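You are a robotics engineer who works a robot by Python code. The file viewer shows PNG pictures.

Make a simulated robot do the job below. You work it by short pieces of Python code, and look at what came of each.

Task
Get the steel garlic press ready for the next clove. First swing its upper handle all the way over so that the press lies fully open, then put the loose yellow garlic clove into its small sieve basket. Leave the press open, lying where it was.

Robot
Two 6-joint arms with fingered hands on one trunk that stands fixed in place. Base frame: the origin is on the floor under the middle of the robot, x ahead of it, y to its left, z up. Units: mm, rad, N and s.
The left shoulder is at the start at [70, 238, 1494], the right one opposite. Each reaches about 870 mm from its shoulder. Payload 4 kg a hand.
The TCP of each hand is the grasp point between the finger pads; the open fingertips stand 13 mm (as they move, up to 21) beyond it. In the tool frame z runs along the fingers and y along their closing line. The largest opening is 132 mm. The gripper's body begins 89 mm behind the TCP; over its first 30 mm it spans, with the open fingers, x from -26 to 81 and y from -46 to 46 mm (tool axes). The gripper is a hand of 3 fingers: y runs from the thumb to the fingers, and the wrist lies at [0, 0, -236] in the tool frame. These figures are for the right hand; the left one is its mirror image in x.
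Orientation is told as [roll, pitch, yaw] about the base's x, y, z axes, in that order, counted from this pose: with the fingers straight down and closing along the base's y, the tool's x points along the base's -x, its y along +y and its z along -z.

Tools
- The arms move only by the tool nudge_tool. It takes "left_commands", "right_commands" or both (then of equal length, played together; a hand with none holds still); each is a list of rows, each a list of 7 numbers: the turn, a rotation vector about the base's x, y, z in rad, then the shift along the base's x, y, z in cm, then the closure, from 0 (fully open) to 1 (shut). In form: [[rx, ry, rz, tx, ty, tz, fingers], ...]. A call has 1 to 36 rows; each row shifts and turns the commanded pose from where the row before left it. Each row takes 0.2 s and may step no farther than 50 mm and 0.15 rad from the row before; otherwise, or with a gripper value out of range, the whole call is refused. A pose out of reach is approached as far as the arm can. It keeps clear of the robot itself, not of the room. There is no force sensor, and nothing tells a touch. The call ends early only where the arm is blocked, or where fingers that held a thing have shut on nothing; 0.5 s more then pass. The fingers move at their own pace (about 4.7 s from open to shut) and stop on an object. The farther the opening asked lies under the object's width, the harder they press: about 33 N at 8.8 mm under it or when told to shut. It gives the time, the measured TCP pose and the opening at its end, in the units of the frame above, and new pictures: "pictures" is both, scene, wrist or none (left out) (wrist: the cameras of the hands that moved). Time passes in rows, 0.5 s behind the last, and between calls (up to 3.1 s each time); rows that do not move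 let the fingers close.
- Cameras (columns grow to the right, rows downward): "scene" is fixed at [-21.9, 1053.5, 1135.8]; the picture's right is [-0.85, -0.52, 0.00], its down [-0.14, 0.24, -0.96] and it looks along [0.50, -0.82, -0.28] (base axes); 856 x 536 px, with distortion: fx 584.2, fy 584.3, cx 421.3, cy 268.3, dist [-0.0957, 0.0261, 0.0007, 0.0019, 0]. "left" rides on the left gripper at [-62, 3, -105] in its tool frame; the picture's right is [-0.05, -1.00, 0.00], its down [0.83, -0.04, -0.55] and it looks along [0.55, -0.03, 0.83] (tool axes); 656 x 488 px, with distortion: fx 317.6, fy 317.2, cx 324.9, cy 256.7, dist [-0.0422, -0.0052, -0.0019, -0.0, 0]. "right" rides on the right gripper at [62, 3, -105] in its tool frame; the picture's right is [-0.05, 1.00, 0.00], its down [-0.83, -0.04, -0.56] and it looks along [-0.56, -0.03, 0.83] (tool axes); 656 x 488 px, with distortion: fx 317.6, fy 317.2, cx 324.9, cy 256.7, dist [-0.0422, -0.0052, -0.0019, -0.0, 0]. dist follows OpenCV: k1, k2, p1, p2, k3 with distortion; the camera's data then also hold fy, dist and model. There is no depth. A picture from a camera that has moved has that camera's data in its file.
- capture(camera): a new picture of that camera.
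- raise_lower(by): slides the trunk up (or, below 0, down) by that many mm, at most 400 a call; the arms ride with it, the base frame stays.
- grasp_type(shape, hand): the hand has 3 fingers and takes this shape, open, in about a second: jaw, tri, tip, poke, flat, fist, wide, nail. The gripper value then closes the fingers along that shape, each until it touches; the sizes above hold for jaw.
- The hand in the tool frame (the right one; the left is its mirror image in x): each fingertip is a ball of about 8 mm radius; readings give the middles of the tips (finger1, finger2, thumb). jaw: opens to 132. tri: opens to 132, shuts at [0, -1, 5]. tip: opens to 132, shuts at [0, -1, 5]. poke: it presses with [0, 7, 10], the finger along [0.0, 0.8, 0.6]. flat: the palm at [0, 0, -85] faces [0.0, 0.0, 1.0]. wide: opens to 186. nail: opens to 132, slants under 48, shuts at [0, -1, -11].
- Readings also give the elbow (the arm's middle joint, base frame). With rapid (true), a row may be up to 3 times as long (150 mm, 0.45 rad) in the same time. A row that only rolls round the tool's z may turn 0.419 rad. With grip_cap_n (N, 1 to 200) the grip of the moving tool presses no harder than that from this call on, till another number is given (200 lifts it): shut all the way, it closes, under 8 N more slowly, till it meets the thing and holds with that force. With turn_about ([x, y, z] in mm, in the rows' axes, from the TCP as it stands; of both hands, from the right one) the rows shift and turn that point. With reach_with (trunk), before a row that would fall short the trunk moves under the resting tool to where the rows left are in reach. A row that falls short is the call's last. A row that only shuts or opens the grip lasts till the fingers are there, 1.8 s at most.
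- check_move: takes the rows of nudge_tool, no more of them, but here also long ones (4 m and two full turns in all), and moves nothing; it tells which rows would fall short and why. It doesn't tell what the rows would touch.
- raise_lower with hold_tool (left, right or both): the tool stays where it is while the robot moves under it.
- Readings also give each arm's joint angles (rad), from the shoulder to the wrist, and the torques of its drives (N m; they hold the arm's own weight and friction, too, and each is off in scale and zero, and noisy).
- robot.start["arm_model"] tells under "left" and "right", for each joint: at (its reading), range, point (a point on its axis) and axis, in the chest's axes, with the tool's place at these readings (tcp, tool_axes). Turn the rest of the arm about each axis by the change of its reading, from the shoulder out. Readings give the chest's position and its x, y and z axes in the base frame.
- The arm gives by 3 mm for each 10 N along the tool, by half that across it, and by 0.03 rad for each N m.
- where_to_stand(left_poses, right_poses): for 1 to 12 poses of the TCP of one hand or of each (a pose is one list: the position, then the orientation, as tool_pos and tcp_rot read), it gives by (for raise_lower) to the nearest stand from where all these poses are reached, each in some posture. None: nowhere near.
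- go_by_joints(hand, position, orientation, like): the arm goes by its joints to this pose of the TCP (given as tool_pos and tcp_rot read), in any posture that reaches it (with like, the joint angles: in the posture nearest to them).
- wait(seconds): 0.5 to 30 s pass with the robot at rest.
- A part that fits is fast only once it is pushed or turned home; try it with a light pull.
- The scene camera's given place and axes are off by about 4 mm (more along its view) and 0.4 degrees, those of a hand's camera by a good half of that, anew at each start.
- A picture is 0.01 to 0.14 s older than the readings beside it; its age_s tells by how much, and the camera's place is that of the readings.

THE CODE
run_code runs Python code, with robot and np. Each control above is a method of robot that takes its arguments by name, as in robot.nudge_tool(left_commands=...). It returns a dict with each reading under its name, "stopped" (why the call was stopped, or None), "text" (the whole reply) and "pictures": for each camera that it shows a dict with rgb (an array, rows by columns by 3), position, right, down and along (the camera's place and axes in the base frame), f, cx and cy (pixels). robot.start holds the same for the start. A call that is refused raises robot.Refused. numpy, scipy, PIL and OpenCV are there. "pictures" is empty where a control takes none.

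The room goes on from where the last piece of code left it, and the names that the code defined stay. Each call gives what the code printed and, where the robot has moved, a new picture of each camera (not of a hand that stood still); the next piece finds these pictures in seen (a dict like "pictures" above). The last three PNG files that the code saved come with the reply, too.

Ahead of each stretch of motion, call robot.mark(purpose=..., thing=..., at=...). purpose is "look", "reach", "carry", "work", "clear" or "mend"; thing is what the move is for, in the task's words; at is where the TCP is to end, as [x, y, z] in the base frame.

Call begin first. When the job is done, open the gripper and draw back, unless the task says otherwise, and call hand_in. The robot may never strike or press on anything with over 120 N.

Request:
begin()

```text
The code runs in /workdir/runs/start0.
time_s: 0.0
left_tool_pos: [359.3, 507.6, 1063.6]
left_tcp_rot: [-0.002, 0.001, -0.002]
left_grip_width: 131.6
left_shape: jaw
left_fingertips: [[-11.4, 73.2, 5.1], [11.8, 73.7, 5.1], [-0.3, -75.1, 4.0]]
left_joint angles: [-0.45, 1.388, 0.0, 1.817, -1.862, 1.178, -1.309]
left_joint torques: [4.37, 11.97, 0.19, 0.95, -0.23, 0.06, 0.17]
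left_elbow: [73.9, 554.7, 1429.4]
right_tool_pos: [543.2, -237.0, 1031.1]
right_tcp_rot: [-0.001, 0.001, 0.0]
right_grip_width: 131.7
right_shape: jaw
right_fingertips: [[12.4, 73.1, 4.6], [-11.6, 73.5, 4.9], [0.2, -75.1, 3.6]]
right_joint angles: [0.426, 0.0, 0.0, 1.41, 0.0, -1.834, -1.571]
right_joint torques: [12.17, -0.81, -0.07, 5.87, -0.02, 0.11, -0.07]
right_elbow: [233.9, -236.2, 1214.4]
trunk travel left (down, up): [-940.0, 0.0]
chest position: [2.7, 1.2, 1494.5]
chest axes: [[1.0, 0.0, -0.0021], [0.0, 1.0, -0.0012], [0.0021, 0.0012, 1.0]]
at 0 s; pictures: scene, right, left
```

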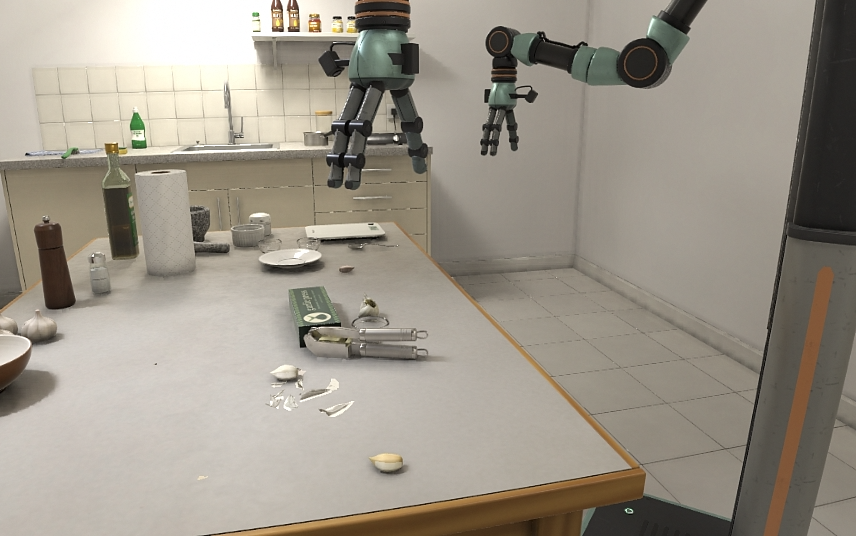

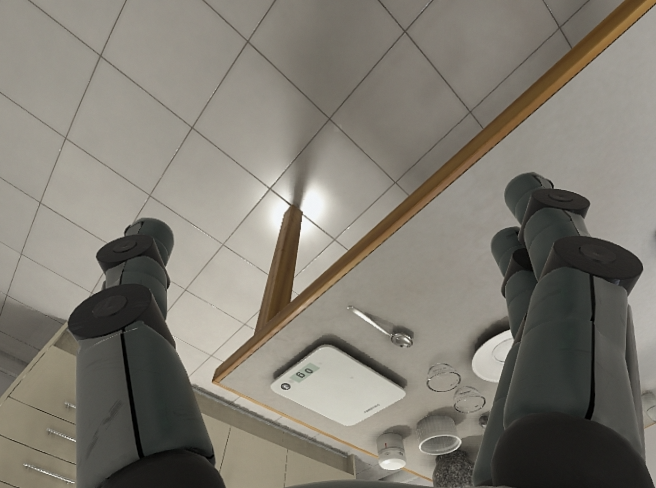

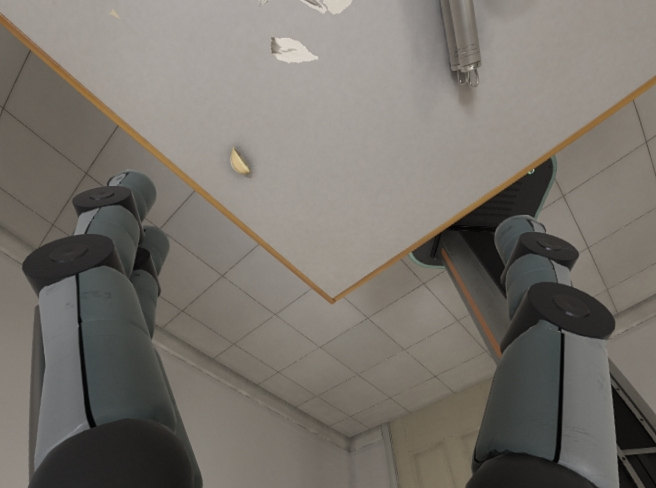

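```python
from PIL import Image
import cv2, pickle
s=robot.start
print(s.keys())
for k,p in s['pictures'].items():
    print(k,{a:b for a,b in p.items() if a!='rgb'})
print(s['arm_model'])
def crop(p,box,sc,name):
    im=Image.fromarray(p['rgb'] if isinstance(p,dict) else p).crop(box)
    im=im.resize((int(im.width*sc),int(im.height*sc)),Image.BICUBIC); im.save(name)
P0=s['pictures']
crop(P0['scene'],(260,270,460,430),6,'a.png')
crop(P0['left'],(200,0,520,200),4,'b.png')
```

```text
dict_keys(['stopped', 'text', 'time_s', 'left_tool_pos', 'left_tcp_rot', 'left_grip_width', 'left_shape', 'left_fingertips', 'left_joint angles', 'left_joint torques', 'left_elbow', 'right_tool_pos', 'right_tcp_rot', 'right_grip_width', 'right_shape', 'right_fingertips', 'right_joint angles', 'right_joint torques', 'right_elbow', 'trunk travel left (down, up)', 'chest position', 'chest axes', 'pictures', 'arm_model'])
scene {'position': array([ -21.9, 1053.5, 1135.8]), 'right': array([-0.8514, -0.5245,  0.    ]), 'down': array([-0.145 ,  0.2354, -0.961 ]), 'along': array([ 0.504 , -0.8182, -0.2765]), 'f': 584.2, 'cx': 421.3, 'cy': 268.3, 'fy': 584.3, 'dist': array([-0.0957,  0.0261,  0.0007,  0.0019,  0.    ]), 'model': 'radial', 'age_s': 0.086}
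right {'position': array([ 481.5, -233.5, 1135.5]), 'right': array([ 0.0538,  0.9986, -0.0011]), 'down': array([ 0.8309, -0.0442,  0.5547]), 'along': array([ 0.5539, -0.0307, -0.8321]), 'f': 317.6, 'cx': 324.9, 'cy': 256.7, 'fy': 317.2, 'dist': array([-0.0422, -0.0052, -0.0019, -0.    ,  0.    ]), 'model': 'radial', 'age_s': 0.094}
left {'position': array([ 423.6,  510. , 1167. ]), 'right': array([ 0.0522, -0.9986,  0.    ]), 'down': array([-0.8303, -0.0434,  0.5556]), 'along': array([-0.5549, -0.029 , -0.8314]), 'f': 317.6, 'cx': 324.9, 'cy': 256.7, 'fy': 317.2, 'dist': array([-0.0422, -0.0052, -0.0019, -0.    ,  0.    ]), 'model': 'radial', 'age_s': 0.078}
{'left': {'at': [-0.45064, 1.38719, 0.0, 1.81654, -1.86244, 1.17775, -1.30882], 'range': [[-1.15192, 2.96706], [-0.40143, 2.56563], [0.0, 0.0], [0.03491, 2.51327], [-2.86234, 2.86234], [-2.00713, 2.00713], [-3.00197, 3.00197]], 'point': [[66.8, 166.1, 0.8], [66.8, 235.9, 0.9], [59.2, 330.5, -14.9], [68.4, 551.1, -64.5], [162.9, 555.6, -110.8], [354.5, 504.4, -192.5], [354.7, 504.4, -247.5]], 'axis': [[0.0, -1.0, -0.0012], [0.9011, 0.0005, -0.4336], [0.0, 0.0, 0.0], [-0.4263, -0.1815, -0.8862], [-0.8933, 0.2388, 0.3808], [0.2591, 0.9659, 0.002], [-0.0029, -0.0013, 1.0]], 'slides': [False, False, False, False, False, False, False], 'tcp': [355.2, 504.7, -428.8], 'tool_axes': [[-1.0, 0.0, -0.0029], [0.0, 1.0, 0.0013], [0.0029, 0.0013, -1.0]]}, 'right': {'at': [0.42551, 0.00017, 0.0, 1.4104, 0.0, -1.83486, -1.57149], 'range': [[-1.15192, 2.96706], [-0.40143, 2.56563], [0.0, 0.0], [0.03491, 2.51327], [-2.86234, 2.86234], [-2.00713, 2.00713], [-3.00197, 3.00197]], 'point': [[66.8, -169.6, 0.4], [66.8, -239.4, 0.3], [106.7, -239.3, -87.2], [227.0, -239.1, -279.0], [332.3, -239.2, -281.2], [539.2, -239.2, -224.5], [539.3, -239.2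, -279.5]], 'axis': [[0.0, -1.0, -0.0012], [-0.91, 0.0005, -0.4147], [0.0, 0.0, 0.0], [-0.0001, -1.0, -0.001], [0.9645, -0.0003, 0.264], [-0.0001, -1.0, -0.001], [0.0032, 0.001, -1.0]], 'slides': [False, False, False, False, False, False, False], 'tcp': [539.9, -239.0, -460.9], 'tool_axes': [[-1.0, -0.0006, -0.0032], [-0.0006, 1.0, 0.001], [0.0032, 0.001, -1.0]]}}
at 0 s; pictures: a.png, b.png
```

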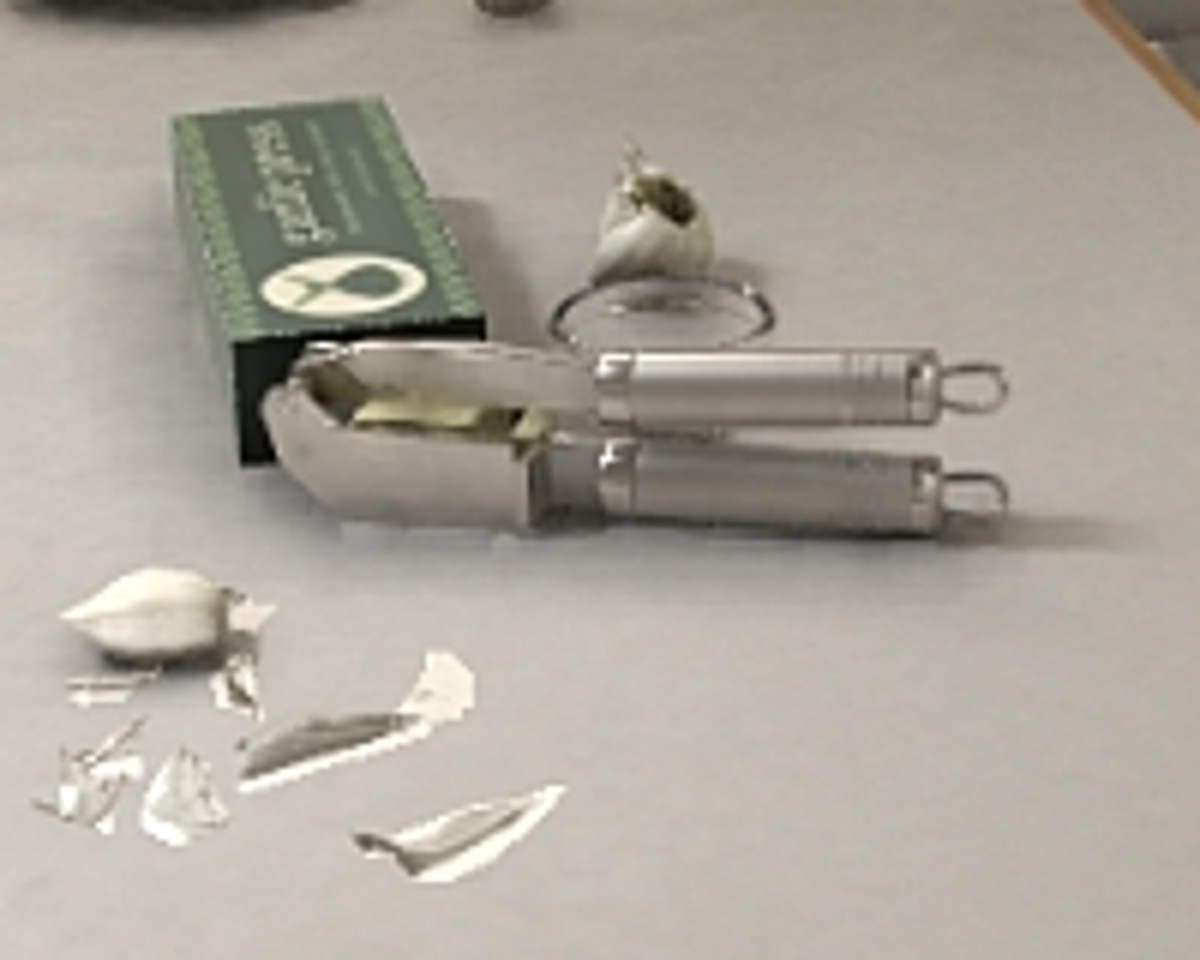

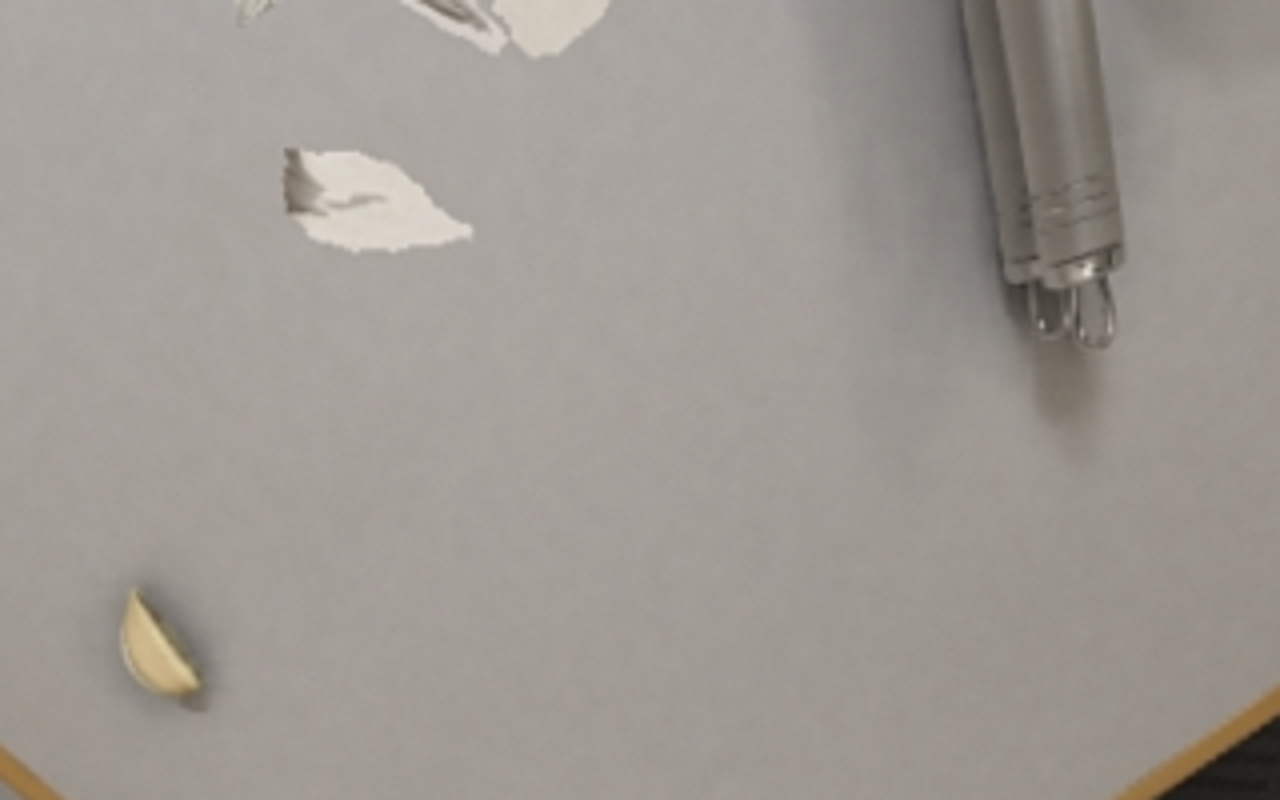

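```python
from scipy.spatial.transform import Rotation as Rot
def KD(p): return np.array([[p['f'],0,p['cx']],[0,p['fy'],p['cy']],[0,0,1]]),np.array(p['dist'])
def RM(p): return np.array([p['right'],p['down'],p['along']])
def ray(p,u,v):
    K,D=KD(p); x=cv2.undistortPointsIter(np.array([[[u,v]]],float),K,D,None,None,(3,50,1e-9))[0,0]
    d=RM(p).T@np.array([x[0],x[1],1]); return np.array(p['position'],float),d/np.linalg.norm(d)
def proj(p,X):
    K,D=KD(p); X=np.atleast_2d(np.array(X,float)); c=(X-p['position'])@RM(p).T
    return cv2.projectPoints(c,np.zeros(3),np.zeros(3),K,D)[0][:,0]
def onz(p,u,v,z):
    o,d=ray(p,u,v); return o+d*(z-o[2])/d[2]
def tri(*obs):
    A=np.zeros((3,3));b=np.zeros(3);rs=[]
    for p,u,v in obs:
        o,d=ray(p,u,v);M=np.eye(3)-np.outer(d,d);A+=M;b+=M@o;rs.append((o,M))
    X=np.linalg.solve(A,b);return X.round(1),[round(float(np.linalg.norm(M@(X-o))),1) for o,M in rs]
np.set_printoptions(suppress=True,precision=3,linewidth=160)
S=P0['scene'];L=P0['left']
print('clove',tri((S,387,462),(L,239.5,161.5)))
print('corner',tri((S,645,470),(L,332.5,303)))
print('corner in',tri((S,631,468),(L,333,297)))
print('up loop end',tri((S,260+1008/6,270+385/6),(L,200+1097/4,347/4)))
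print('low loop end',tri((S,260+1008/6,270+495/6),(L,200+1050/4,337/4)))
print('up end',tri((S,260+938/6,270+386/6),(L,200+1083/4,272/4)))
print('skin tip',tri((S,260+565/6,270+788/6),(L,200+472/4,232/4)))
crop(S,(350,430,430,490),12,'a.png')
crop(S,(290,310,440,375),9,'b.png')
crop(S,(0,150,480,536),2.5,'c.png')
```

```text
clove (array([294.1, 612.5, 762.7]), [0.7, 0.7])
corner (array([ 52.6, 476.8, 756.7]), [1.5, 1.5])
corner in (array([ 66.4, 477.3, 755.5]), [0.5, 0.5])
up loop end (array([398.7, 351.7, 797. ]), [0.2, 0.2])
low loop end (array([398.1, 353.1, 767.5]), [0.4, 0.4])
up end (array([415.2, 359.5, 795.8]), [0.7, 0.7])
skin tip (array([413.3, 516.7, 756.6]), [0.6, 0.6])
at 0 s; pictures: a.png, b.png, c.png
```

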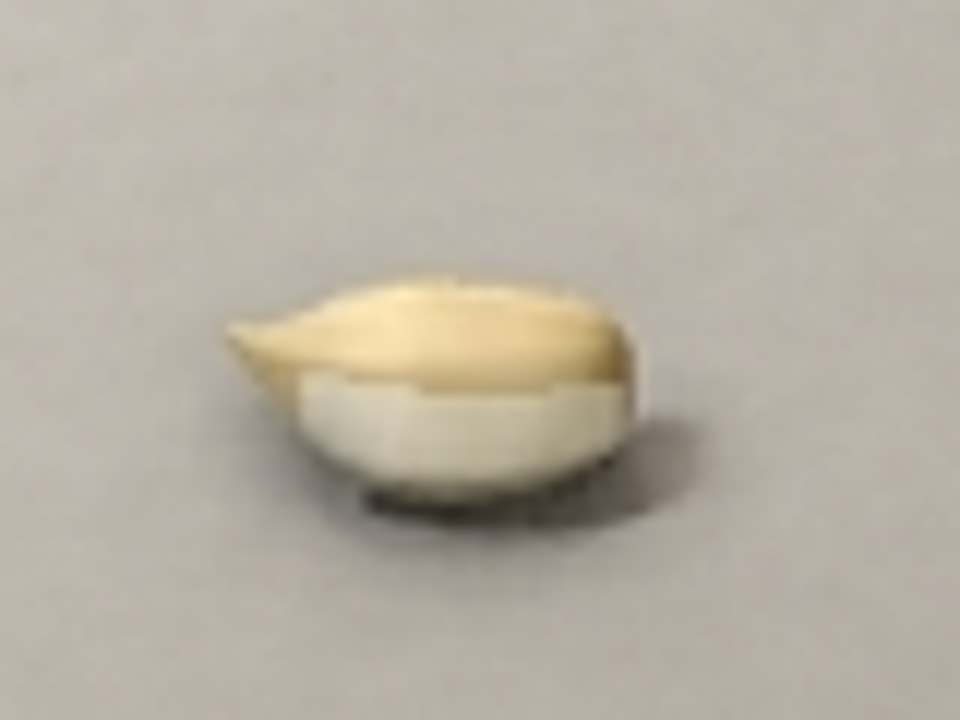

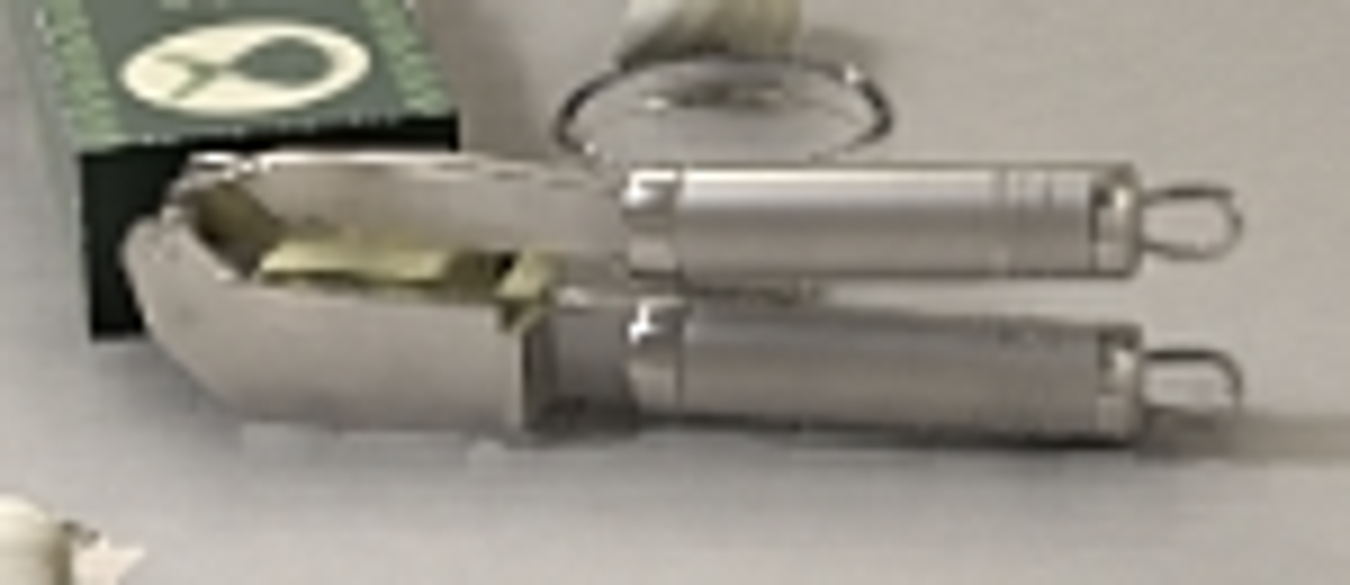

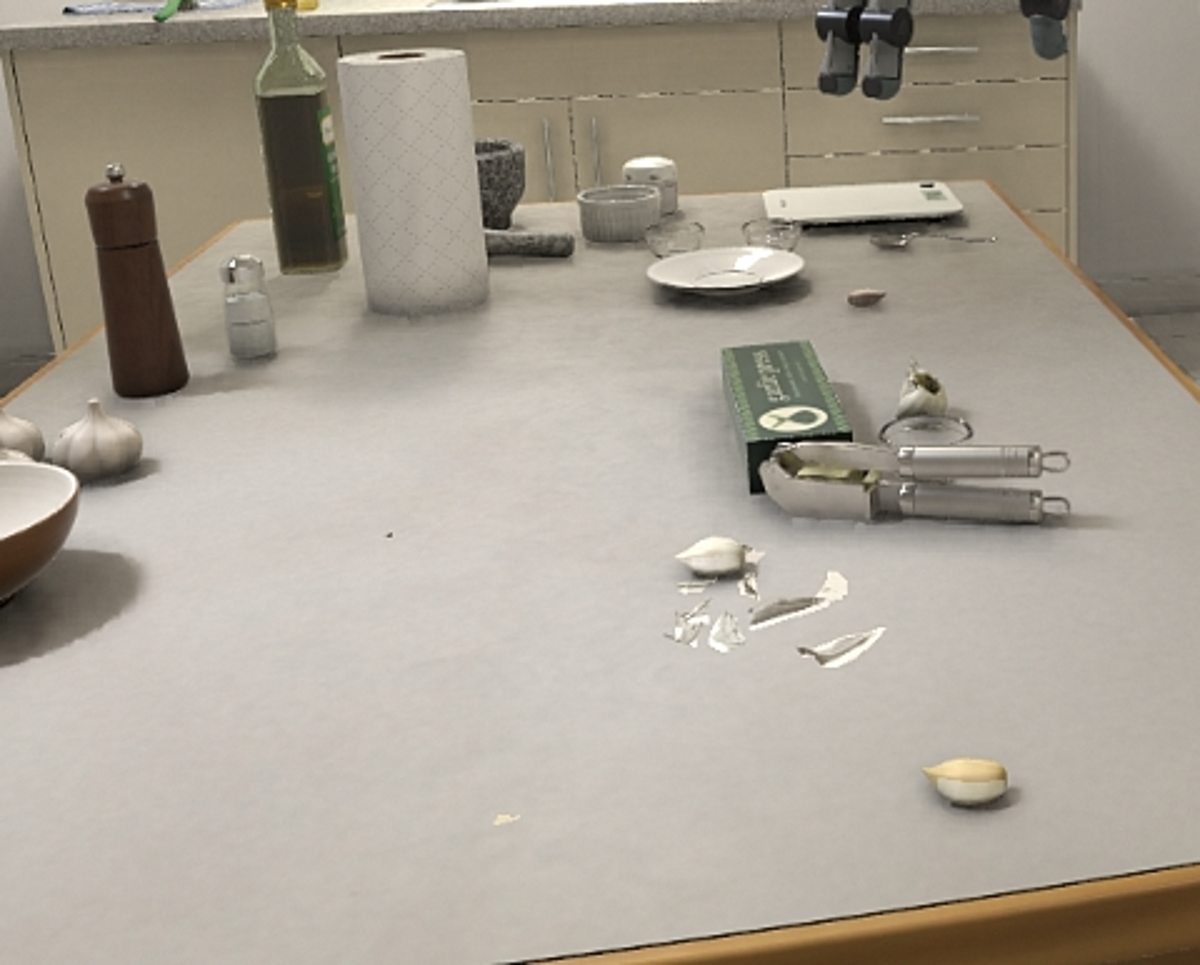

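```python
a=onz(L,200+1080/4,262/4,796); b=onz(L,200+1043/4,0,795); print(a,b,np.degrees(np.arctan2(*(b-a)[[1,0]])))
a2=onz(L,200+1003/4,262/4,767); b2=onz(L,200+962/4,0,769); print(a2,b2,np.degrees(np.arctan2(*(b2-a2)[[1,0]])))
def s9(x,y): return (290+x/9-0.5,310+y/9-0.5)
u=(b-a);u[2]=0;u/=np.linalg.norm(u); n=np.array([-u[1],u[0],0])
def onplane(p,uv,X0,n):
    o,d=ray(p,*uv); return o+d*((X0-o)@n)/(d@n)
for nm,xy,off in [('hinge',(165,238),14),('hinge mid',(185,200),0),('up ferrule',(625,222),0),('up end',(1138,220),0),('low ferrule',(630,355),0),('low end',(1138,385),0),('body bottom front',(235,415),15),('body bottom rear',(522,432),15),('body top rear',(522,320),15),('body top front',(255,288),15),('nose',(125,245),15),('top',(400,155),0)]:
    X=onplane(S,s9(*xy),a+n*off,n); print(nm,X.round(1),round((X-a)@u,1))
for nm,uv,z in [('box fl bottom',(300,347),755),('box fl top',(299,327),790),('box fr top',(341,322),790),('box bl top',(289,289),790),('box br top',(324,286),790),('white clove',(286,373),765),('bowl',(370,322),780),('bulb',(369,310),770),('bulb2',(39,330),775),('bigbowl',(31,345),810),('mill',(60,305),755),('towel',(171,272),755)]:
    print(nm,onz(S,*uv,z).round(0), ((onz(S,*uv,z)-a)@u).round(0),((onz(S,*uv,z)-a)@n).round(0))
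# top-down rectification
def rect(p,z,x0,x1,y0,y1,sc):
    xs=np.arange(x1,x0,-1/sc); ys=np.arange(y1,y0,-1/sc)
    X,Y=np.meshgrid(xs,ys,indexing='ij'); pts=np.stack([X.ravel(),Y.ravel(),np.full(X.size,z)],1)
    uv=proj(p,pts).reshape(X.shape+(2,)).astype(np.float32)
    return cv2.remap(p['rgb'],uv[...,0],uv[...,1],cv2.INTER_CUBIC)
Image.fromarray(rect(S,755,0,1100,-100,900,1)).save('a.png')
```

```text
[417.857 361.473 796.   ] [471.227 384.766 795.   ] 23.578391563309506
[415.817 371.266 767.   ] [472.879 396.538 769.   ] 23.88753438363243
hinge [561.2 439.3 789.3] 162.5
hinge mid [567.7 426.9 790.6] 163.5
up ferrule [495.9 395.5 791.3] 85.1
up end [414.7 360.1 796.9] -3.4
low ferrule [495.8 395.5 766.6] 85.1
low end [414.8 360.2 766.8] -3.3
body bottom front [550.7 435.8 757.6] 151.5
body bottom rear [504.  415.5 757.9] 100.6
body top rear [503.3 415.1 778.7] 99.8
body top front [546.2 433.9 781.5] 146.6
nose [567.1 443.  788. ] 169.4
top [531.9 411.2 801.2] 124.4
box fl bottom [598. 420. 755.] 189.0 -18.0
box fl top [597. 420. 790.] 188.0 -18.0
box fr top [554. 368. 790.] 127.0 -49.0
box bl top [749. 285. 790.] 273.0 -202.0
box br top [704. 235. 790.] 212.0 -230.0
white clove [536. 516. 765.] 170.0 94.0
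bowl [529. 322. 780.] 86.0 -81.0
bulb [582. 254. 770.] 108.0 -164.0
bulb2 [989. 644. 775.] 637.0 31.0
bigbowl [840. 719. 810.] 530.0 159.0
mill [1149.  531.  755.] 738.0 -138.0
towel [1158.  262.  755.] 638.0 -387.0
at 0 s; pictures: a.png
```

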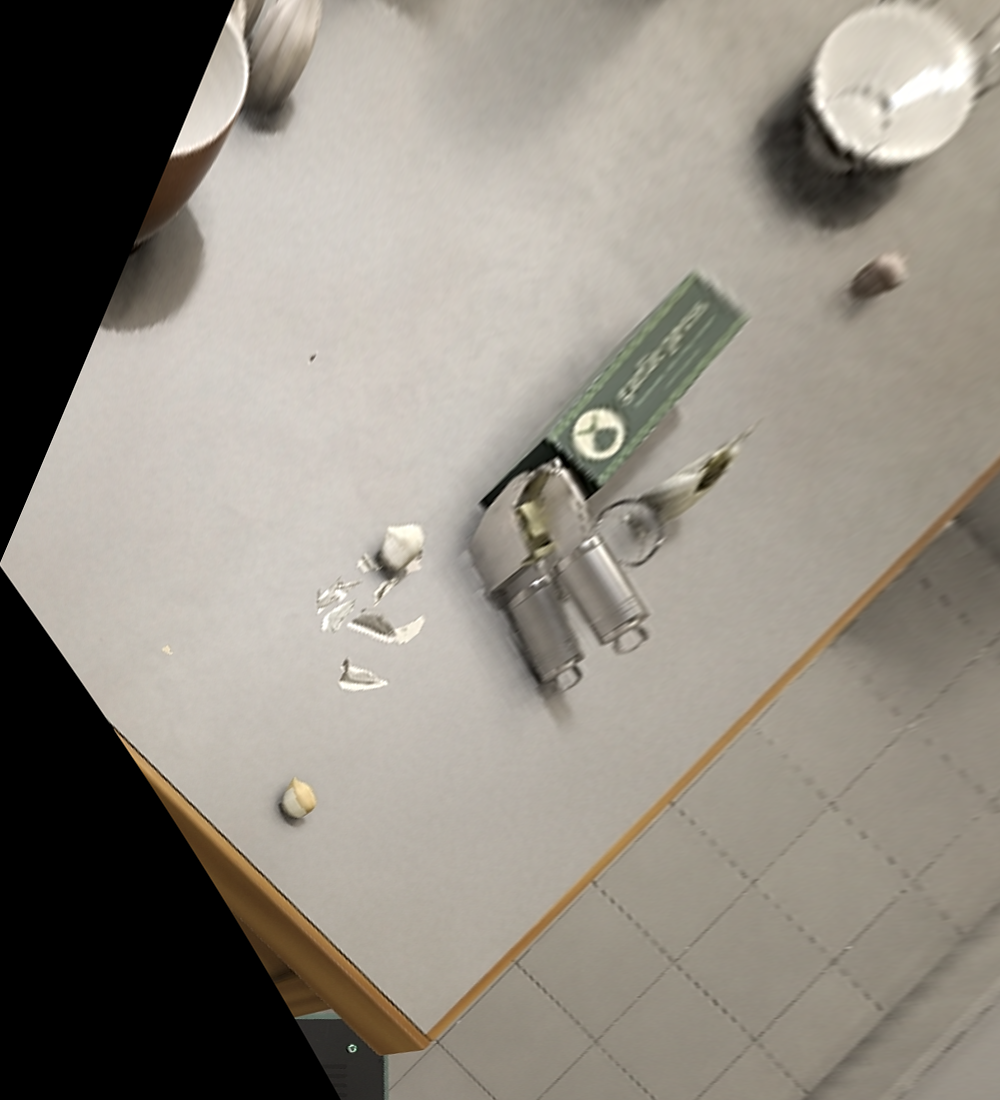

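```python
from scipy.optimize import least_squares
AM=s['arm_model']['left']; CH0=np.array(s['chest position']); CA=np.array(s['chest axes']).T
def fk(q,dz=0,full=False):
    R=np.eye(3);t=np.zeros(3);pts=[]
    for i in range(7):
        p=np.array(AM['point'][i]);ax=np.array(AM['axis'][i]); pts.append(CA@(R@p+t)+CH0+[0,0,dz])
        if i==2: continue
        Ri=Rot.from_rotvec(ax/np.linalg.norm(ax)*(q[i]-AM['at'][i])).as_matrix()
        t=R@(p-Ri@p)+t; R=R@Ri
    X=CA@(R@np.array(AM['tcp'])+t)+CH0+[0,0,dz]; RR=CA@R@np.array(AM['tool_axes']).T
    return (X,RR,pts) if full else (X,RR)
idx=[0,1,3,4,5,6]; lo=np.array(AM['range'])[idx,0];hi=np.array(AM['range'])[idx,1]
def ik(X,R,q0,dz):
    def f(x):
        q=np.zeros(7);q[idx]=x;Xa,Ra=fk(q,dz);return np.r_[Xa-X,200*Rot.from_matrix(Ra@R.T).as_rotvec()]
    r=least_squares(f,np.clip(np.array(q0)[idx],lo+1e-4,hi-1e-4),bounds=(lo,hi));q=np.zeros(7);q[idx]=r.x;return q,np.linalg.norm(r.fun)
R0=np.diag([-1.,1,-1])
def Rof(rpy): return Rot.from_euler('xyz',rpy).as_matrix()@R0
def rpyof(R): return Rot.from_matrix(R@R0.T).as_euler('xyz')
yaw=np.arctan2(u[1],u[0]); H=np.array([567.,426.7,790]); Z=np.array([0,0,1.])
def arc(al,r): al=np.radians(al); return H+r*(-u*np.cos(al)+Z*np.sin(al))
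print(fk(s['left_joint angles'])[0])
for dz in (-150,-220,-300):
    q=s['left_joint angles'];print('dz',dz)
    for al,ph in [(2,-45),(20,-30),(45,-10),(70,0),(90,0),(110,-3),(130,-12),(150,-22),(170,-28),(190,-30)]:
        q,e=ik(arc(al,140),Rof([0,np.radians(ph),yaw]),q,dz);print(al,ph,q.round(2),round(e,1),fk(q,dz,True)[2][3].round(0))
    q,e=ik(np.array([294,612,768]),Rof([0,0,0.6]),q,dz);print('clove',q.round(2),round(e,1))
    q,e=ik(np.array([528,410,790]),Rof([0,0,yaw]),q,dz);print('basket',q.round(2),round(e,1))
```

```text
[ 357.299  505.332 1064.761]
dz -150
2 -45 [-0.39  0.48  0.    1.76 -2.86  0.68 -1.06] 49.9 [ -10.  385. 1070.]
20 -30 [-0.26  0.5   0.    1.91 -2.86  1.16 -0.98] 19.2 [  25.  390. 1065.]
45 -10 [ 0.1   0.48  0.    1.76 -2.73  1.68 -1.09] 0.0 [ 127.  384. 1065.]
70 0 [ 0.42  0.45  0.    1.43 -2.72  1.86 -1.22] 0.0 [ 215.  376. 1093.]
90 0 [ 0.6   0.42  0.    1.18 -2.79  1.81 -1.32] 0.0 [ 259.  367. 1120.]
110 -3 [ 0.75  0.39  0.    0.91 -2.86  1.64 -1.4 ] 0.8 [ 293.  359. 1148.]
130 -12 [ 0.76  0.39  0.    0.79 -2.86  1.37 -1.43] 6.9 [ 296.  358. 1151.]
150 -22 [ 0.76  0.37  0.    0.64 -2.86  1.05 -1.47] 10.6 [ 297.  354. 1149.]
170 -28 [ 0.94  0.34  0.    0.13 -2.86  0.6  -1.59] 11.9 [ 331.  343. 1190.]
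190 -30 [ 0.83  0.31  0.    0.17 -2.86  0.46 -1.56] 27.0 [ 315.  336. 1162.]
clove [ 0.6   0.77  0.    0.03 -2.36  1.18 -1.99] 58.2
basket [ 0.43  0.34  0.    1.02 -2.83  1.48 -1.34] 0.0
dz -220
2 -45 [-0.42  0.64  0.    2.02 -2.86  0.93 -0.86] 46.6 [  -7.  428. 1027.]
20 -30 [-0.25  0.58  0.    2.1  -2.86  1.36 -0.88] 8.8 [  33.  413. 1008.]
45 -10 [ 0.16  0.56  0.    1.89 -2.63  1.85 -1.01] 0.0 [ 144.  408. 1012.]
70 0 [ 0.47  0.51  0.    1.55 -2.63  2.01 -1.17] 5.3 [ 224.  393. 1040.]
90 0 [ 0.66  0.45  0.    1.3  -2.76  1.98 -1.29] 0.0 [ 271.  377. 1066.]
110 -3 [ 0.79  0.42  0.    1.05 -2.85  1.82 -1.37] 0.0 [ 299.  367. 1090.]
130 -12 [ 0.78  0.41  0.    0.98 -2.86  1.58 -1.4 ] 4.1 [ 297.  366. 1088.]
150 -22 [ 0.72  0.41  0.    0.92 -2.86  1.29 -1.41] 8.1 [ 286.  364. 1073.]
170 -28 [ 0.71  0.39  0.    0.76 -2.86  1.02 -1.45] 11.3 [ 286.  358. 1069.]
190 -30 [ 0.76  0.36  0.    0.51 -2.86  0.79 -1.5 ] 11.8 [ 299.  349. 1079.]
clove [-0.62  1.34  0.    1.46 -1.72  0.93 -1.11] 0.0
basket [ 0.41  0.4   0.    1.26 -2.78  1.69 -1.28] 0.0
dz -300
2 -45 [-0.41  0.83  0.    2.25 -2.86  1.17 -0.63] 34.4 [ 11. 474. 985.]
20 -30 [-0.16  0.7   0.    2.27 -2.78  1.59 -0.77] 0.0 [ 59. 443. 948.]
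45 -10 [ 0.28  0.67  0.    1.99 -2.46  2.01 -0.91] 4.1 [167. 437. 962.]
70 0 [ 0.48  0.69  0.    1.72 -2.34  2.01 -1.02] 34.1 [210. 441. 989.]
90 0 [ 0.68  0.56  0.    1.45 -2.57  2.01 -1.21] 33.0 [ 263.  407. 1002.]
110 -3 [ 0.89  0.44  0.    1.13 -2.85  2.   -1.37] 0.0 [ 315.  373. 1036.]
130 -12 [ 0.86  0.44  0.    1.09 -2.86  1.77 -1.39] 3.4 [ 309.  373. 1029.]
150 -22 [ 0.77  0.44  0.    1.09 -2.86  1.51 -1.38] 5.9 [ 292.  373. 1007.]
170 -28 [ 0.7   0.43  0.    1.02 -2.86  1.27 -1.39] 8.9 [280. 370. 991.]
190 -30 [ 0.66  0.41  0.    0.93 -2.86  1.11 -1.4 ] 10.6 [274. 364. 981.]
clove [-0.65  1.57  0.    1.45 -1.47  1.04 -1.13] 33.5
basket [-1.09  2.57  0.    1.53 -0.38  0.45 -1.34] 25.5
at 0 s; pictures: none, as the robot has not moved
```

```python
def Rt(ph,ps=0,yw=None):
    # pitch ph about the hinge axis, lean ps about the tool's x
    return Rot.from_euler('ZYX',[yaw if yw is None else yw,np.radians(ph),np.radians(ps)]).as_matrix()@R0
path=[(2,-45),(2,-35),(2,-25),(20,-20),(45,-10),(70,-5),(90,-3),(110,-3),(130,-12),(150,-20),(170,-26),(190,-30)]
for dz in (-220,):
    q=[0,0.5,0,1.8,0.2,-1,1.8];print('other branch',dz)
    for al,ph in path:
        q,e=ik(arc(al,140),Rt(ph),q,dz);print(al,ph,q.round(2),round(e,1))
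    for ps in (-8,8):
        q=s['left_joint angles'];print('lean',ps)
        for al,ph in path:
            q,e=ik(arc(al,140),Rt(ph,ps),q,dz);print(al,ph,q.round(2),round(e,1))
```

```text
other branch -220
2 -45 [-0.42  0.33  0.    2.03 -0.18 -0.94  2.28] 0.0
2 -35 [-0.33  0.39  0.    2.03  0.02 -1.16  2.21] 0.0
2 -25 [-0.22  0.44  0.    1.99  0.19 -1.37  2.17] 0.0
20 -20 [-0.12  0.53  0.    2.03  0.34 -1.57  2.19] 0.0
45 -10 [ 0.17  0.56  0.    1.89  0.51 -1.85  2.13] 0.0
70 -5 [ 0.43  0.51  0.    1.63  0.49 -1.97  2.  ] 0.0
90 -3 [ 0.62  0.46  0.    1.36  0.39 -1.95  1.87] 0.0
110 -3 [ 0.79  0.42  0.    1.05  0.29 -1.82  1.77] 0.0
130 -12 [ 0.79  0.4   0.    0.96  0.25 -1.58  1.75] 0.0
150 -20 [ 0.78  0.38  0.    0.85  0.21 -1.31  1.74] 0.0
170 -26 [ 0.77  0.36  0.    0.69  0.18 -1.05  1.73] 0.0
190 -30 [ 0.77  0.33  0.    0.51  0.16 -0.8   1.73] 0.0
lean -8
2 -45 [-0.46  0.65  0.    2.   -2.86  0.78 -0.87] 26.9
2 -35 [-0.39  0.59  0.    2.02 -2.86  1.   -0.89] 4.7
2 -25 [-0.29  0.6   0.    1.99 -2.72  1.2  -0.94] 0.0
20 -20 [-0.19  0.71  0.    2.03 -2.56  1.38 -0.89] 0.0
45 -10 [ 0.1   0.71  0.    1.89 -2.37  1.68 -0.95] 0.0
70 -5 [ 0.38  0.62  0.    1.63 -2.41  1.86 -1.09] 0.0
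90 -3 [ 0.59  0.54  0.    1.36 -2.53  1.88 -1.23] 0.0
110 -3 [ 0.77  0.48  0.    1.05 -2.65  1.79 -1.37] 0.0
130 -12 [ 0.77  0.47  0.    0.96 -2.7   1.55 -1.43] 0.0
150 -20 [ 0.76  0.44  0.    0.84 -2.72  1.28 -1.49] 0.0
170 -26 [ 0.76  0.41  0.    0.68 -2.73  1.02 -1.55] 0.0
190 -30 [ 0.77  0.38  0.    0.48 -2.7   0.77 -1.63] 0.0
lean 8
2 -45 [-0.37  0.63  0.    2.03 -2.86  1.07 -0.84] 66.6
2 -35 [-0.3   0.57  0.    2.02 -2.86  1.24 -0.89] 47.0
2 -25 [-0.19  0.5   0.    1.98 -2.86  1.44 -0.96] 31.1
20 -20 [-0.08  0.49  0.    2.02 -2.86  1.66 -0.98] 17.8
45 -10 [ 0.21  0.44  0.    1.87 -2.86  1.96 -1.09] 3.8
70 -5 [ 0.44  0.43  0.    1.64 -2.86  2.01 -1.2 ] 9.3
90 -3 [ 0.62  0.43  0.    1.38 -2.86  1.99 -1.29] 12.9
110 -3 [ 0.75  0.42  0.    1.13 -2.86  1.84 -1.36] 24.0
130 -12 [ 0.74  0.43  0.    1.05 -2.86  1.59 -1.38] 30.2
150 -20 [ 0.72  0.42  0.    0.93 -2.86  1.33 -1.41] 35.1
170 -26 [ 0.72  0.39  0.    0.75 -2.86  1.06 -1.45] 38.2
190 -30 [ 0.76  0.36  0.    0.51 -2.86  0.79 -1.5 ] 38.9
at 0 s; pictures: none, as the robot has not moved
```

```python
for ps in (-3,-4,-5):
    q=s['left_joint angles'];print('lean',ps)
    for al,ph in [(2,-25),(20,-20),(45,-10),(70,-5),(90,-3),(110,-3),(130,-12),(150,-20),(170,-26),(190,-30)]:
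        q,e=ik(arc(al,145),Rt(ph,ps),q,-220);print(al,ph,q.round(2),round(e,1))
def rows_from(poses,X0,Rc):
    rows=[]
    for X,R,c in poses:
        rows.append([*map(float,Rot.from_matrix(R@Rc.T).as_rotvec()),*map(float,(X-X0)/10),float(c)]);X0,Rc=X,R
    return rows
def line(X0,Ra,X1,Rb,N,c0,c1,ease=True):
    rv=Rot.from_matrix(Rb@Ra.T).as_rotvec();out=[]
    for i in range(1,N+1):
        t=i/N; e=(0.5-0.5*np.cos(np.pi*t)) if ease else t
        out.append((X0+(X1-X0)*e,Rot.from_rotvec(rv*e).as_matrix()@Ra,c0+(c1-c0)*t))
    return out
Xc=np.array(s['left_tool_pos']);Rc=Rof(s['left_tcp_rot'])
X1=arc(2,150);X1[2]=1066;R1=Rt(-25,-4.5)
ps1=line(Xc,Rc,X1,R1,14,0,0.6)
q=s['left_joint angles']
for X,R,c in ps1:
    q,e=ik(X,R,q,0);print(X.round(0),q.round(2),round(e,1))
rows1=rows_from(ps1,Xc,Rc)
print(robot.check_move(left_commands=rows1)['text'])
```

```text
lean -3
2 -25 [-0.26  0.5   0.    2.01 -2.86  1.31 -0.95] 0.2
20 -20 [-0.16  0.6   0.    2.05 -2.7   1.51 -0.91] 0.0
45 -10 [ 0.14  0.63  0.    1.91 -2.52  1.8  -0.97] 0.0
70 -5 [ 0.41  0.56  0.    1.65 -2.55  1.95 -1.11] 0.0
90 -3 [ 0.61  0.5   0.    1.37 -2.66  1.94 -1.25] 0.0
110 -3 [ 0.79  0.44  0.    1.05 -2.78  1.82 -1.37] 0.0
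130 -12 [ 0.8   0.43  0.    0.95 -2.83  1.57 -1.41] 0.0
150 -20 [ 0.79  0.4   0.    0.82 -2.86  1.29 -1.44] 0.0
170 -26 [ 0.79  0.38  0.    0.64 -2.86  1.02 -1.48] 1.7
190 -30 [ 0.83  0.35  0.    0.4  -2.86  0.74 -1.53] 1.6
lean -4
2 -25 [-0.27  0.52  0.    2.01 -2.84  1.29 -0.94] 0.0
20 -20 [-0.17  0.63  0.    2.05 -2.67  1.48 -0.9 ] 0.0
45 -10 [ 0.13  0.65  0.    1.91 -2.48  1.78 -0.96] 0.0
70 -5 [ 0.41  0.57  0.    1.65 -2.52  1.93 -1.1 ] 0.0
90 -3 [ 0.61  0.51  0.    1.37 -2.63  1.93 -1.25] 0.0
110 -3 [ 0.79  0.45  0.    1.05 -2.75  1.81 -1.37] 0.0
130 -12 [ 0.8   0.43  0.    0.94 -2.8   1.56 -1.42] 0.0
150 -20 [ 0.79  0.41  0.    0.82 -2.83  1.29 -1.45] 0.0
170 -26 [ 0.79  0.38  0.    0.64 -2.85  1.01 -1.49] 0.0
190 -30 [ 0.82  0.35  0.    0.4  -2.84  0.74 -1.55] 0.0
lean -5
2 -25 [-0.28  0.54  0.    2.01 -2.81  1.27 -0.94] 0.0
20 -20 [-0.18  0.65  0.    2.05 -2.64  1.46 -0.89] 0.0
45 -10 [ 0.12  0.67  0.    1.91 -2.45  1.76 -0.95] 0.0
70 -5 [ 0.4   0.59  0.    1.65 -2.49  1.92 -1.1 ] 0.0
90 -3 [ 0.61  0.52  0.    1.37 -2.61  1.92 -1.24] 0.0
110 -3 [ 0.79  0.46  0.    1.05 -2.73  1.81 -1.37] 0.0
130 -12 [ 0.8   0.44  0.    0.94 -2.78  1.56 -1.42] 0.0
150 -20 [ 0.79  0.42  0.    0.81 -2.81  1.29 -1.46] 0.0
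170 -26 [ 0.79  0.39  0.    0.63 -2.82  1.01 -1.51] 0.0
190 -30 [ 0.83  0.36  0.    0.39 -2.81  0.73 -1.58] 0.0
[ 360.  506. 1064.] [-0.42  1.35  0.    1.81 -1.89  1.21 -1.32] 0.0
[ 363.  501. 1064.] [-0.42  1.35  0.    1.82 -1.9   1.2  -1.29] 0.0
[ 367.  492. 1064.] [-0.43  1.34  0.    1.85 -1.92  1.18 -1.23] 0.0
[ 373.  481. 1064.] [-0.43  1.33  0.    1.89 -1.97  1.16 -1.16] 0.0
[ 379.  468. 1064.] [-0.42  1.29  0.    1.93 -2.03  1.16 -1.08] 0.0
[ 387.  453. 1065.] [-0.4   1.23  0.    1.97 -2.12  1.18 -1.  ] 0.0
[ 394.  437. 1065.] [-0.38  1.16  0.    2.02 -2.22  1.21 -0.93] 0.0
[ 402.  421. 1065.] [-0.35  1.06  0.    2.05 -2.32  1.25 -0.88] 0.0
[ 410.  407. 1065.] [-0.33  0.97  0.    2.09 -2.43  1.29 -0.85] 0.0
[ 416.  393. 1066.] [-0.31  0.87  0.    2.11 -2.53  1.33 -0.83] 0.0
[ 422.  382. 1066.] [-0.29  0.79  0.    2.13 -2.61  1.36 -0.82] 0.0
[ 426.  374. 1066.] [-0.28  0.72  0.    2.14 -2.68  1.37 -0.82] 0.0
[ 429.  369. 1066.] [-0.28  0.68  0.    2.15 -2.72  1.38 -0.82] 0.0
[ 430.  367. 1066.] [-0.28  0.67  0.    2.15 -2.73  1.39 -0.83] 0.0
every row is in reach
left fingertips at the last pose, as now bent (base frame): [[413.0, 438.0, 1062.0], [393.0, 430.0, 1051.0], [458.0, 296.0, 1068.0]]
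at 0 s; pictures: scene
```

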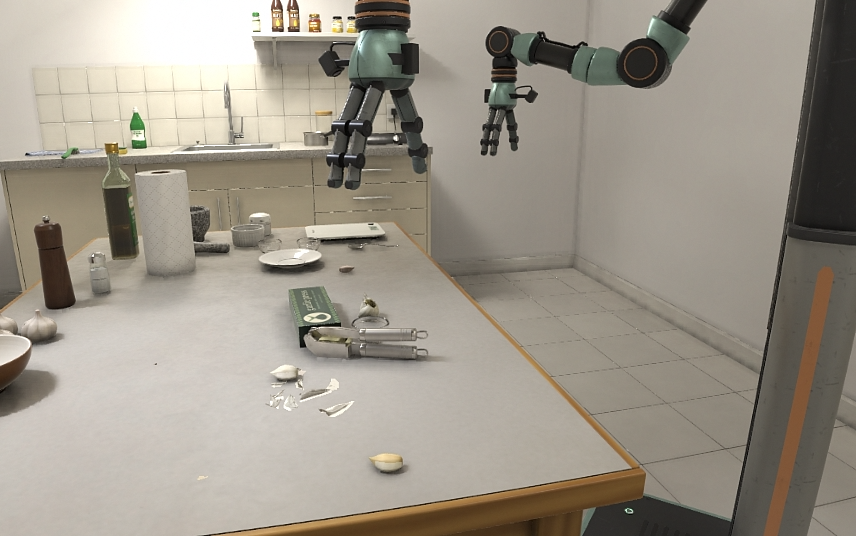

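```python
def show(r):
    for k in ('stopped','time_s','left_tool_pos','left_tcp_rot','left_grip_width','left_fingertips','left_joint angles','left_joint torques','chest position'): print(k,r.get(k))
robot.mark(purpose='reach',thing='upper handle of the garlic press',at=[float(x) for x in arc(2,145)])
r=robot.nudge_tool(left_commands=rows1);print(r['text']);print(X1,rpyof(R1))
Xc,Rc=X1.copy(),R1.copy()
```

```text
time_s: 4.0
left_tool_pos: [427.7, 364.2, 1064.4]
left_tcp_rot: [-0.075, -0.43, 0.411]
left_grip_width: 52.2
left_shape: jaw
left_fingertips: [[-12.0, 34.3, 5.4], [11.9, 35.0, 4.4], [-0.6, -35.0, 3.6]]
left_joint angles: [-0.284, 0.66, 0.0, 2.168, -2.742, 1.396, -0.822]
left_joint torques: [2.73, 6.45, -0.34, 5.56, -0.49, -0.23, 0.2]
left_elbow: [26.6, 433.7, 1242.7]
right_tool_pos: [543.0, -237.3, 1031.4]
right_tcp_rot: [-0.001, 0.001, 0.0]
right_grip_width: 131.7
right_shape: jaw
right_fingertips: [[12.4, 73.1, 4.6], [-11.6, 73.5, 4.9], [0.2, -75.1, 3.6]]
right_joint angles: [0.426, -0.002, 0.0, 1.41, -0.002, -1.836, -1.571]
right_joint torques: [11.98, -0.62, -0.02, 5.83, -0.02, 0.1, -0.07]
right_elbow: [229.8, -237.5, 1215.5]
left joints allow a turn about the tool's z of: [2.094, -3.84]
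trunk travel left (down, up): [-940.0, 0.0]
chest position: [3.1, 1.2, 1494.0]
chest axes: [[1.0, 0.0, -0.002], [0.0, 1.0, -0.0007], [0.002, 0.0007, 1.0]]
[ 429.607  366.736 1066.   ] [-0.079 -0.436  0.412]
at 4 s; pictures: scene, left
```

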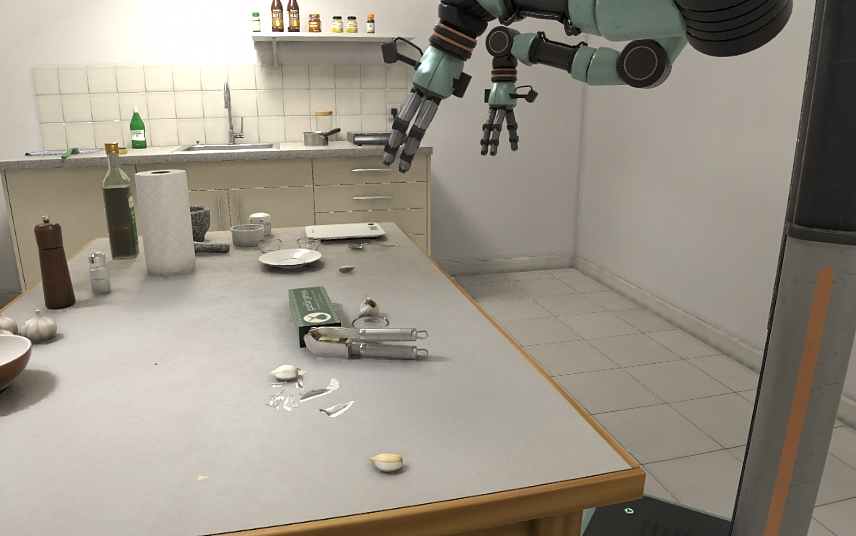

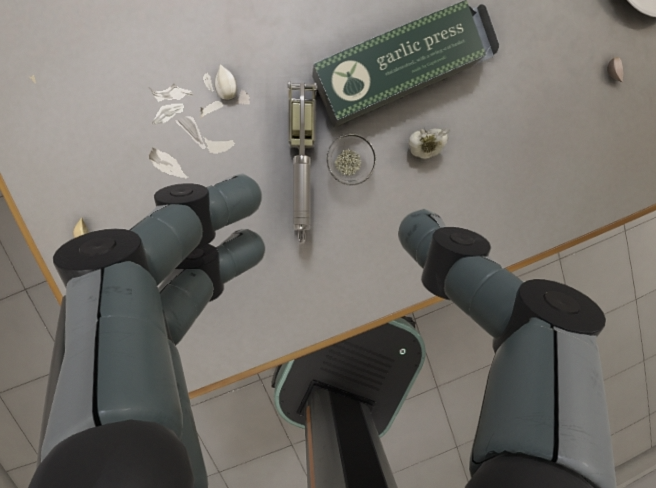

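```python
L1=seen['left'];S1=seen['scene']
print({a:b for a,b in L1.items() if a!='rgb'})
Xm=np.array(r['left_tool_pos']);Rm=Rof(r['left_tcp_rot']);print(Rm.T@(L1['position']-Xm), fk(r['left_joint angles'])[0])
crop(L1,(260,50,380,260),6,'a.png')
crop(S1,(360,80,460,190),8,'b.png')
```

```text
{'position': array([ 435.9,  379. , 1185.9]), 'right': array([ 0.412, -0.907,  0.091]), 'down': array([-0.905, -0.395,  0.159]), 'along': array([-0.108, -0.148, -0.983]), 'f': 317.6, 'cx': 324.9, 'cy': 256.7, 'fy': 317.2, 'dist': array([-0.042, -0.005, -0.002, -0.   ,  0.   ]), 'model': 'radial', 'age_s': 0.087}
[ -62.857    2.407 -105.317] [ 426.397  363.033 1067.971]
at 4 s; pictures: a.png, b.png
```

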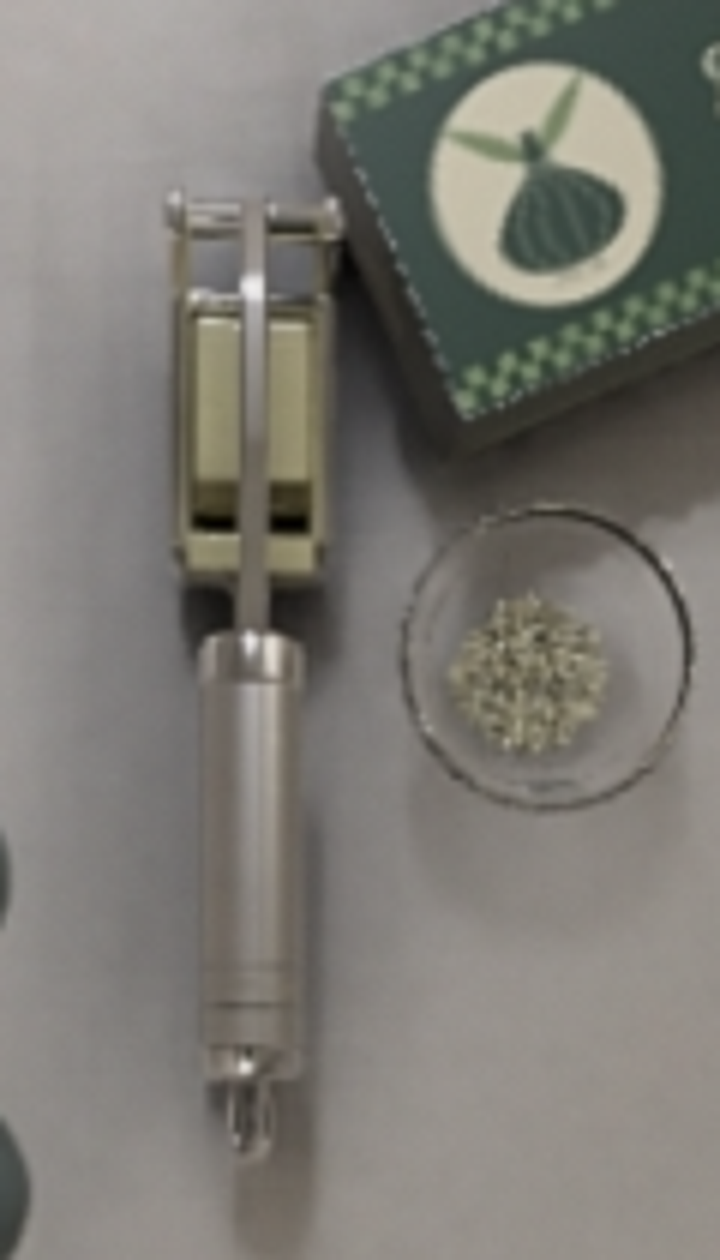

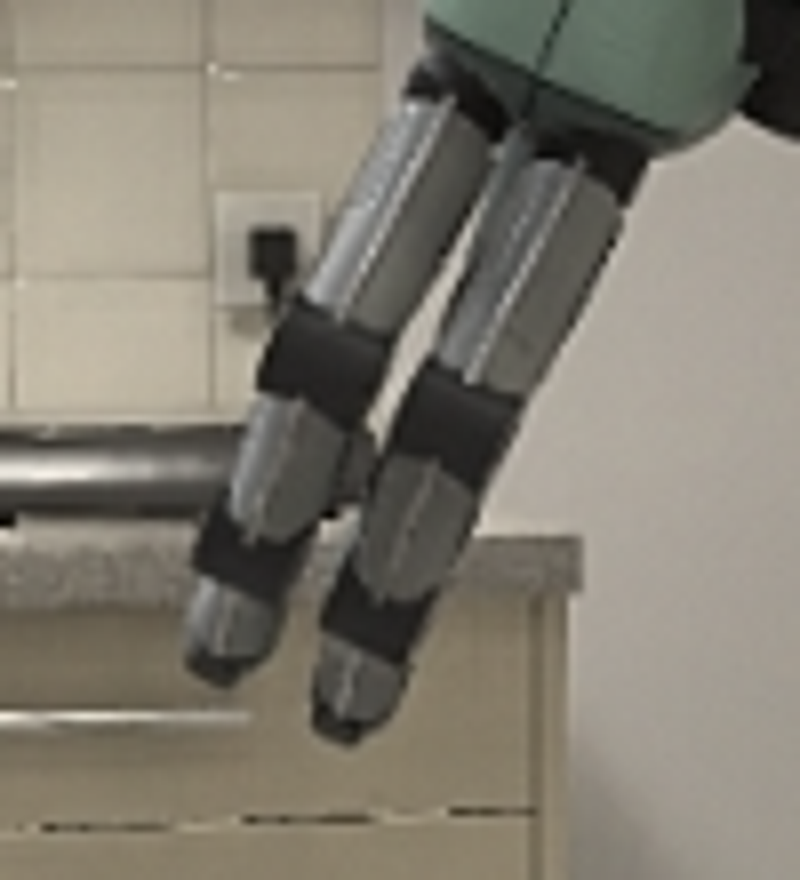

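```python
def l6(x,y): return (260+x/6-0.5,50+y/6-0.5)
def l4(x,y): return (200+x/4-0.5,y/4-0.5)
print('pin near end',tri((S,*s9(160,236)),(L1,*l6(166,212))))
print('ferrule',tri((S,*s9(625,222)),(L1,*l6(252,640))))
print('end',tri((S,*s9(1138,220)),(L1,*l6(246,1080)),(L,*l4(1083,275))))
print('loop',tri((S,*s9(1243,220)),(L1,*l6(243,1158)),(L,*l4(1097,349))))
print('box corner',tri((S,*s9(80,153)),(L1,*l6(322,90))))
print('box corner2',tri((S,*s9(458,113)),(L1,*l6(468,425))))
print('clove tip',tri((S,350+225/12-.5,430+328/12-.5),(L,*l4(136,588))))
A=onz(L1,*l6(246,1060),796);B=onz(L1,*l6(252,650),792);C=onz(L1,*l6(254,216),790)
print(A,B,C,np.degrees(np.arctan2(*(C-A)[[1,0]])),np.degrees(np.arctan2(*(B-A)[[1,0]])))
print('box off',(onz(L1,*l6(322,90),790)-C)@n,(onz(L1,*l6(322,90),790)-C)@u)
for nm,xy,z in [('basket in rear L',(192,528),781),('basket in rear R',(312,532),781),('basket in front L',(192,312),783),('basket in front R',(312,316),783)]:
    X=onz(L1,*l6(*xy),z);print(nm,X,(X-C)@u,(X-C)@n)
tips=np.array(r['left_fingertips'])@Rm.T+Xm
print(proj(L1,tips),(proj(S1,tips)+.5-[360,80])*8)
```

```text
pin near end (array([558.8, 443.6, 791.8]), [0.4, 0.4])
ferrule (array([493.4, 396.7, 792.1]), [1.2, 1.2])
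end (array([413.7, 361.7, 797.9]), [0.2, 1.8, 1.8])
loop (array([397.9, 354.8, 799.3]), [0.7, 1.5, 1.8])
box corner (array([592.7, 425.9, 793.5]), [0.3, 0.3])
box corner2 (array([548.8, 374.5, 793.2]), [0.6, 0.6])
clove tip (array([314.1, 618. , 765.3]), [0.1, 0.1])
[415.558 363.529 796.   ] [490.636 395.253 792.   ] [566.574 428.447 790.   ] 23.261697566726927 22.90625929020484
box off -13.028462426754409 24.022757926849753
basket in rear L [509.031 416.459 781.   ] -57.533793478029274 12.029927959574094
basket in rear R [518.755 394.116 781.   ] -57.55885428827049 -12.336823370137576
basket in front L [546.803 433.005 783.   ] -16.296548008968617 12.085859704110398
basket in front R [556.547 411.153 783.   ] -16.10767983188131 -11.839227943431037
[[233.097 202.58 ]
 [236.988 256.587]
 [410.132 239.079]] [[255.747 628.05 ]
 [385.341 684.697]
 [399.676 584.599]]
at 4 s; pictures: none, as the robot has not moved
```

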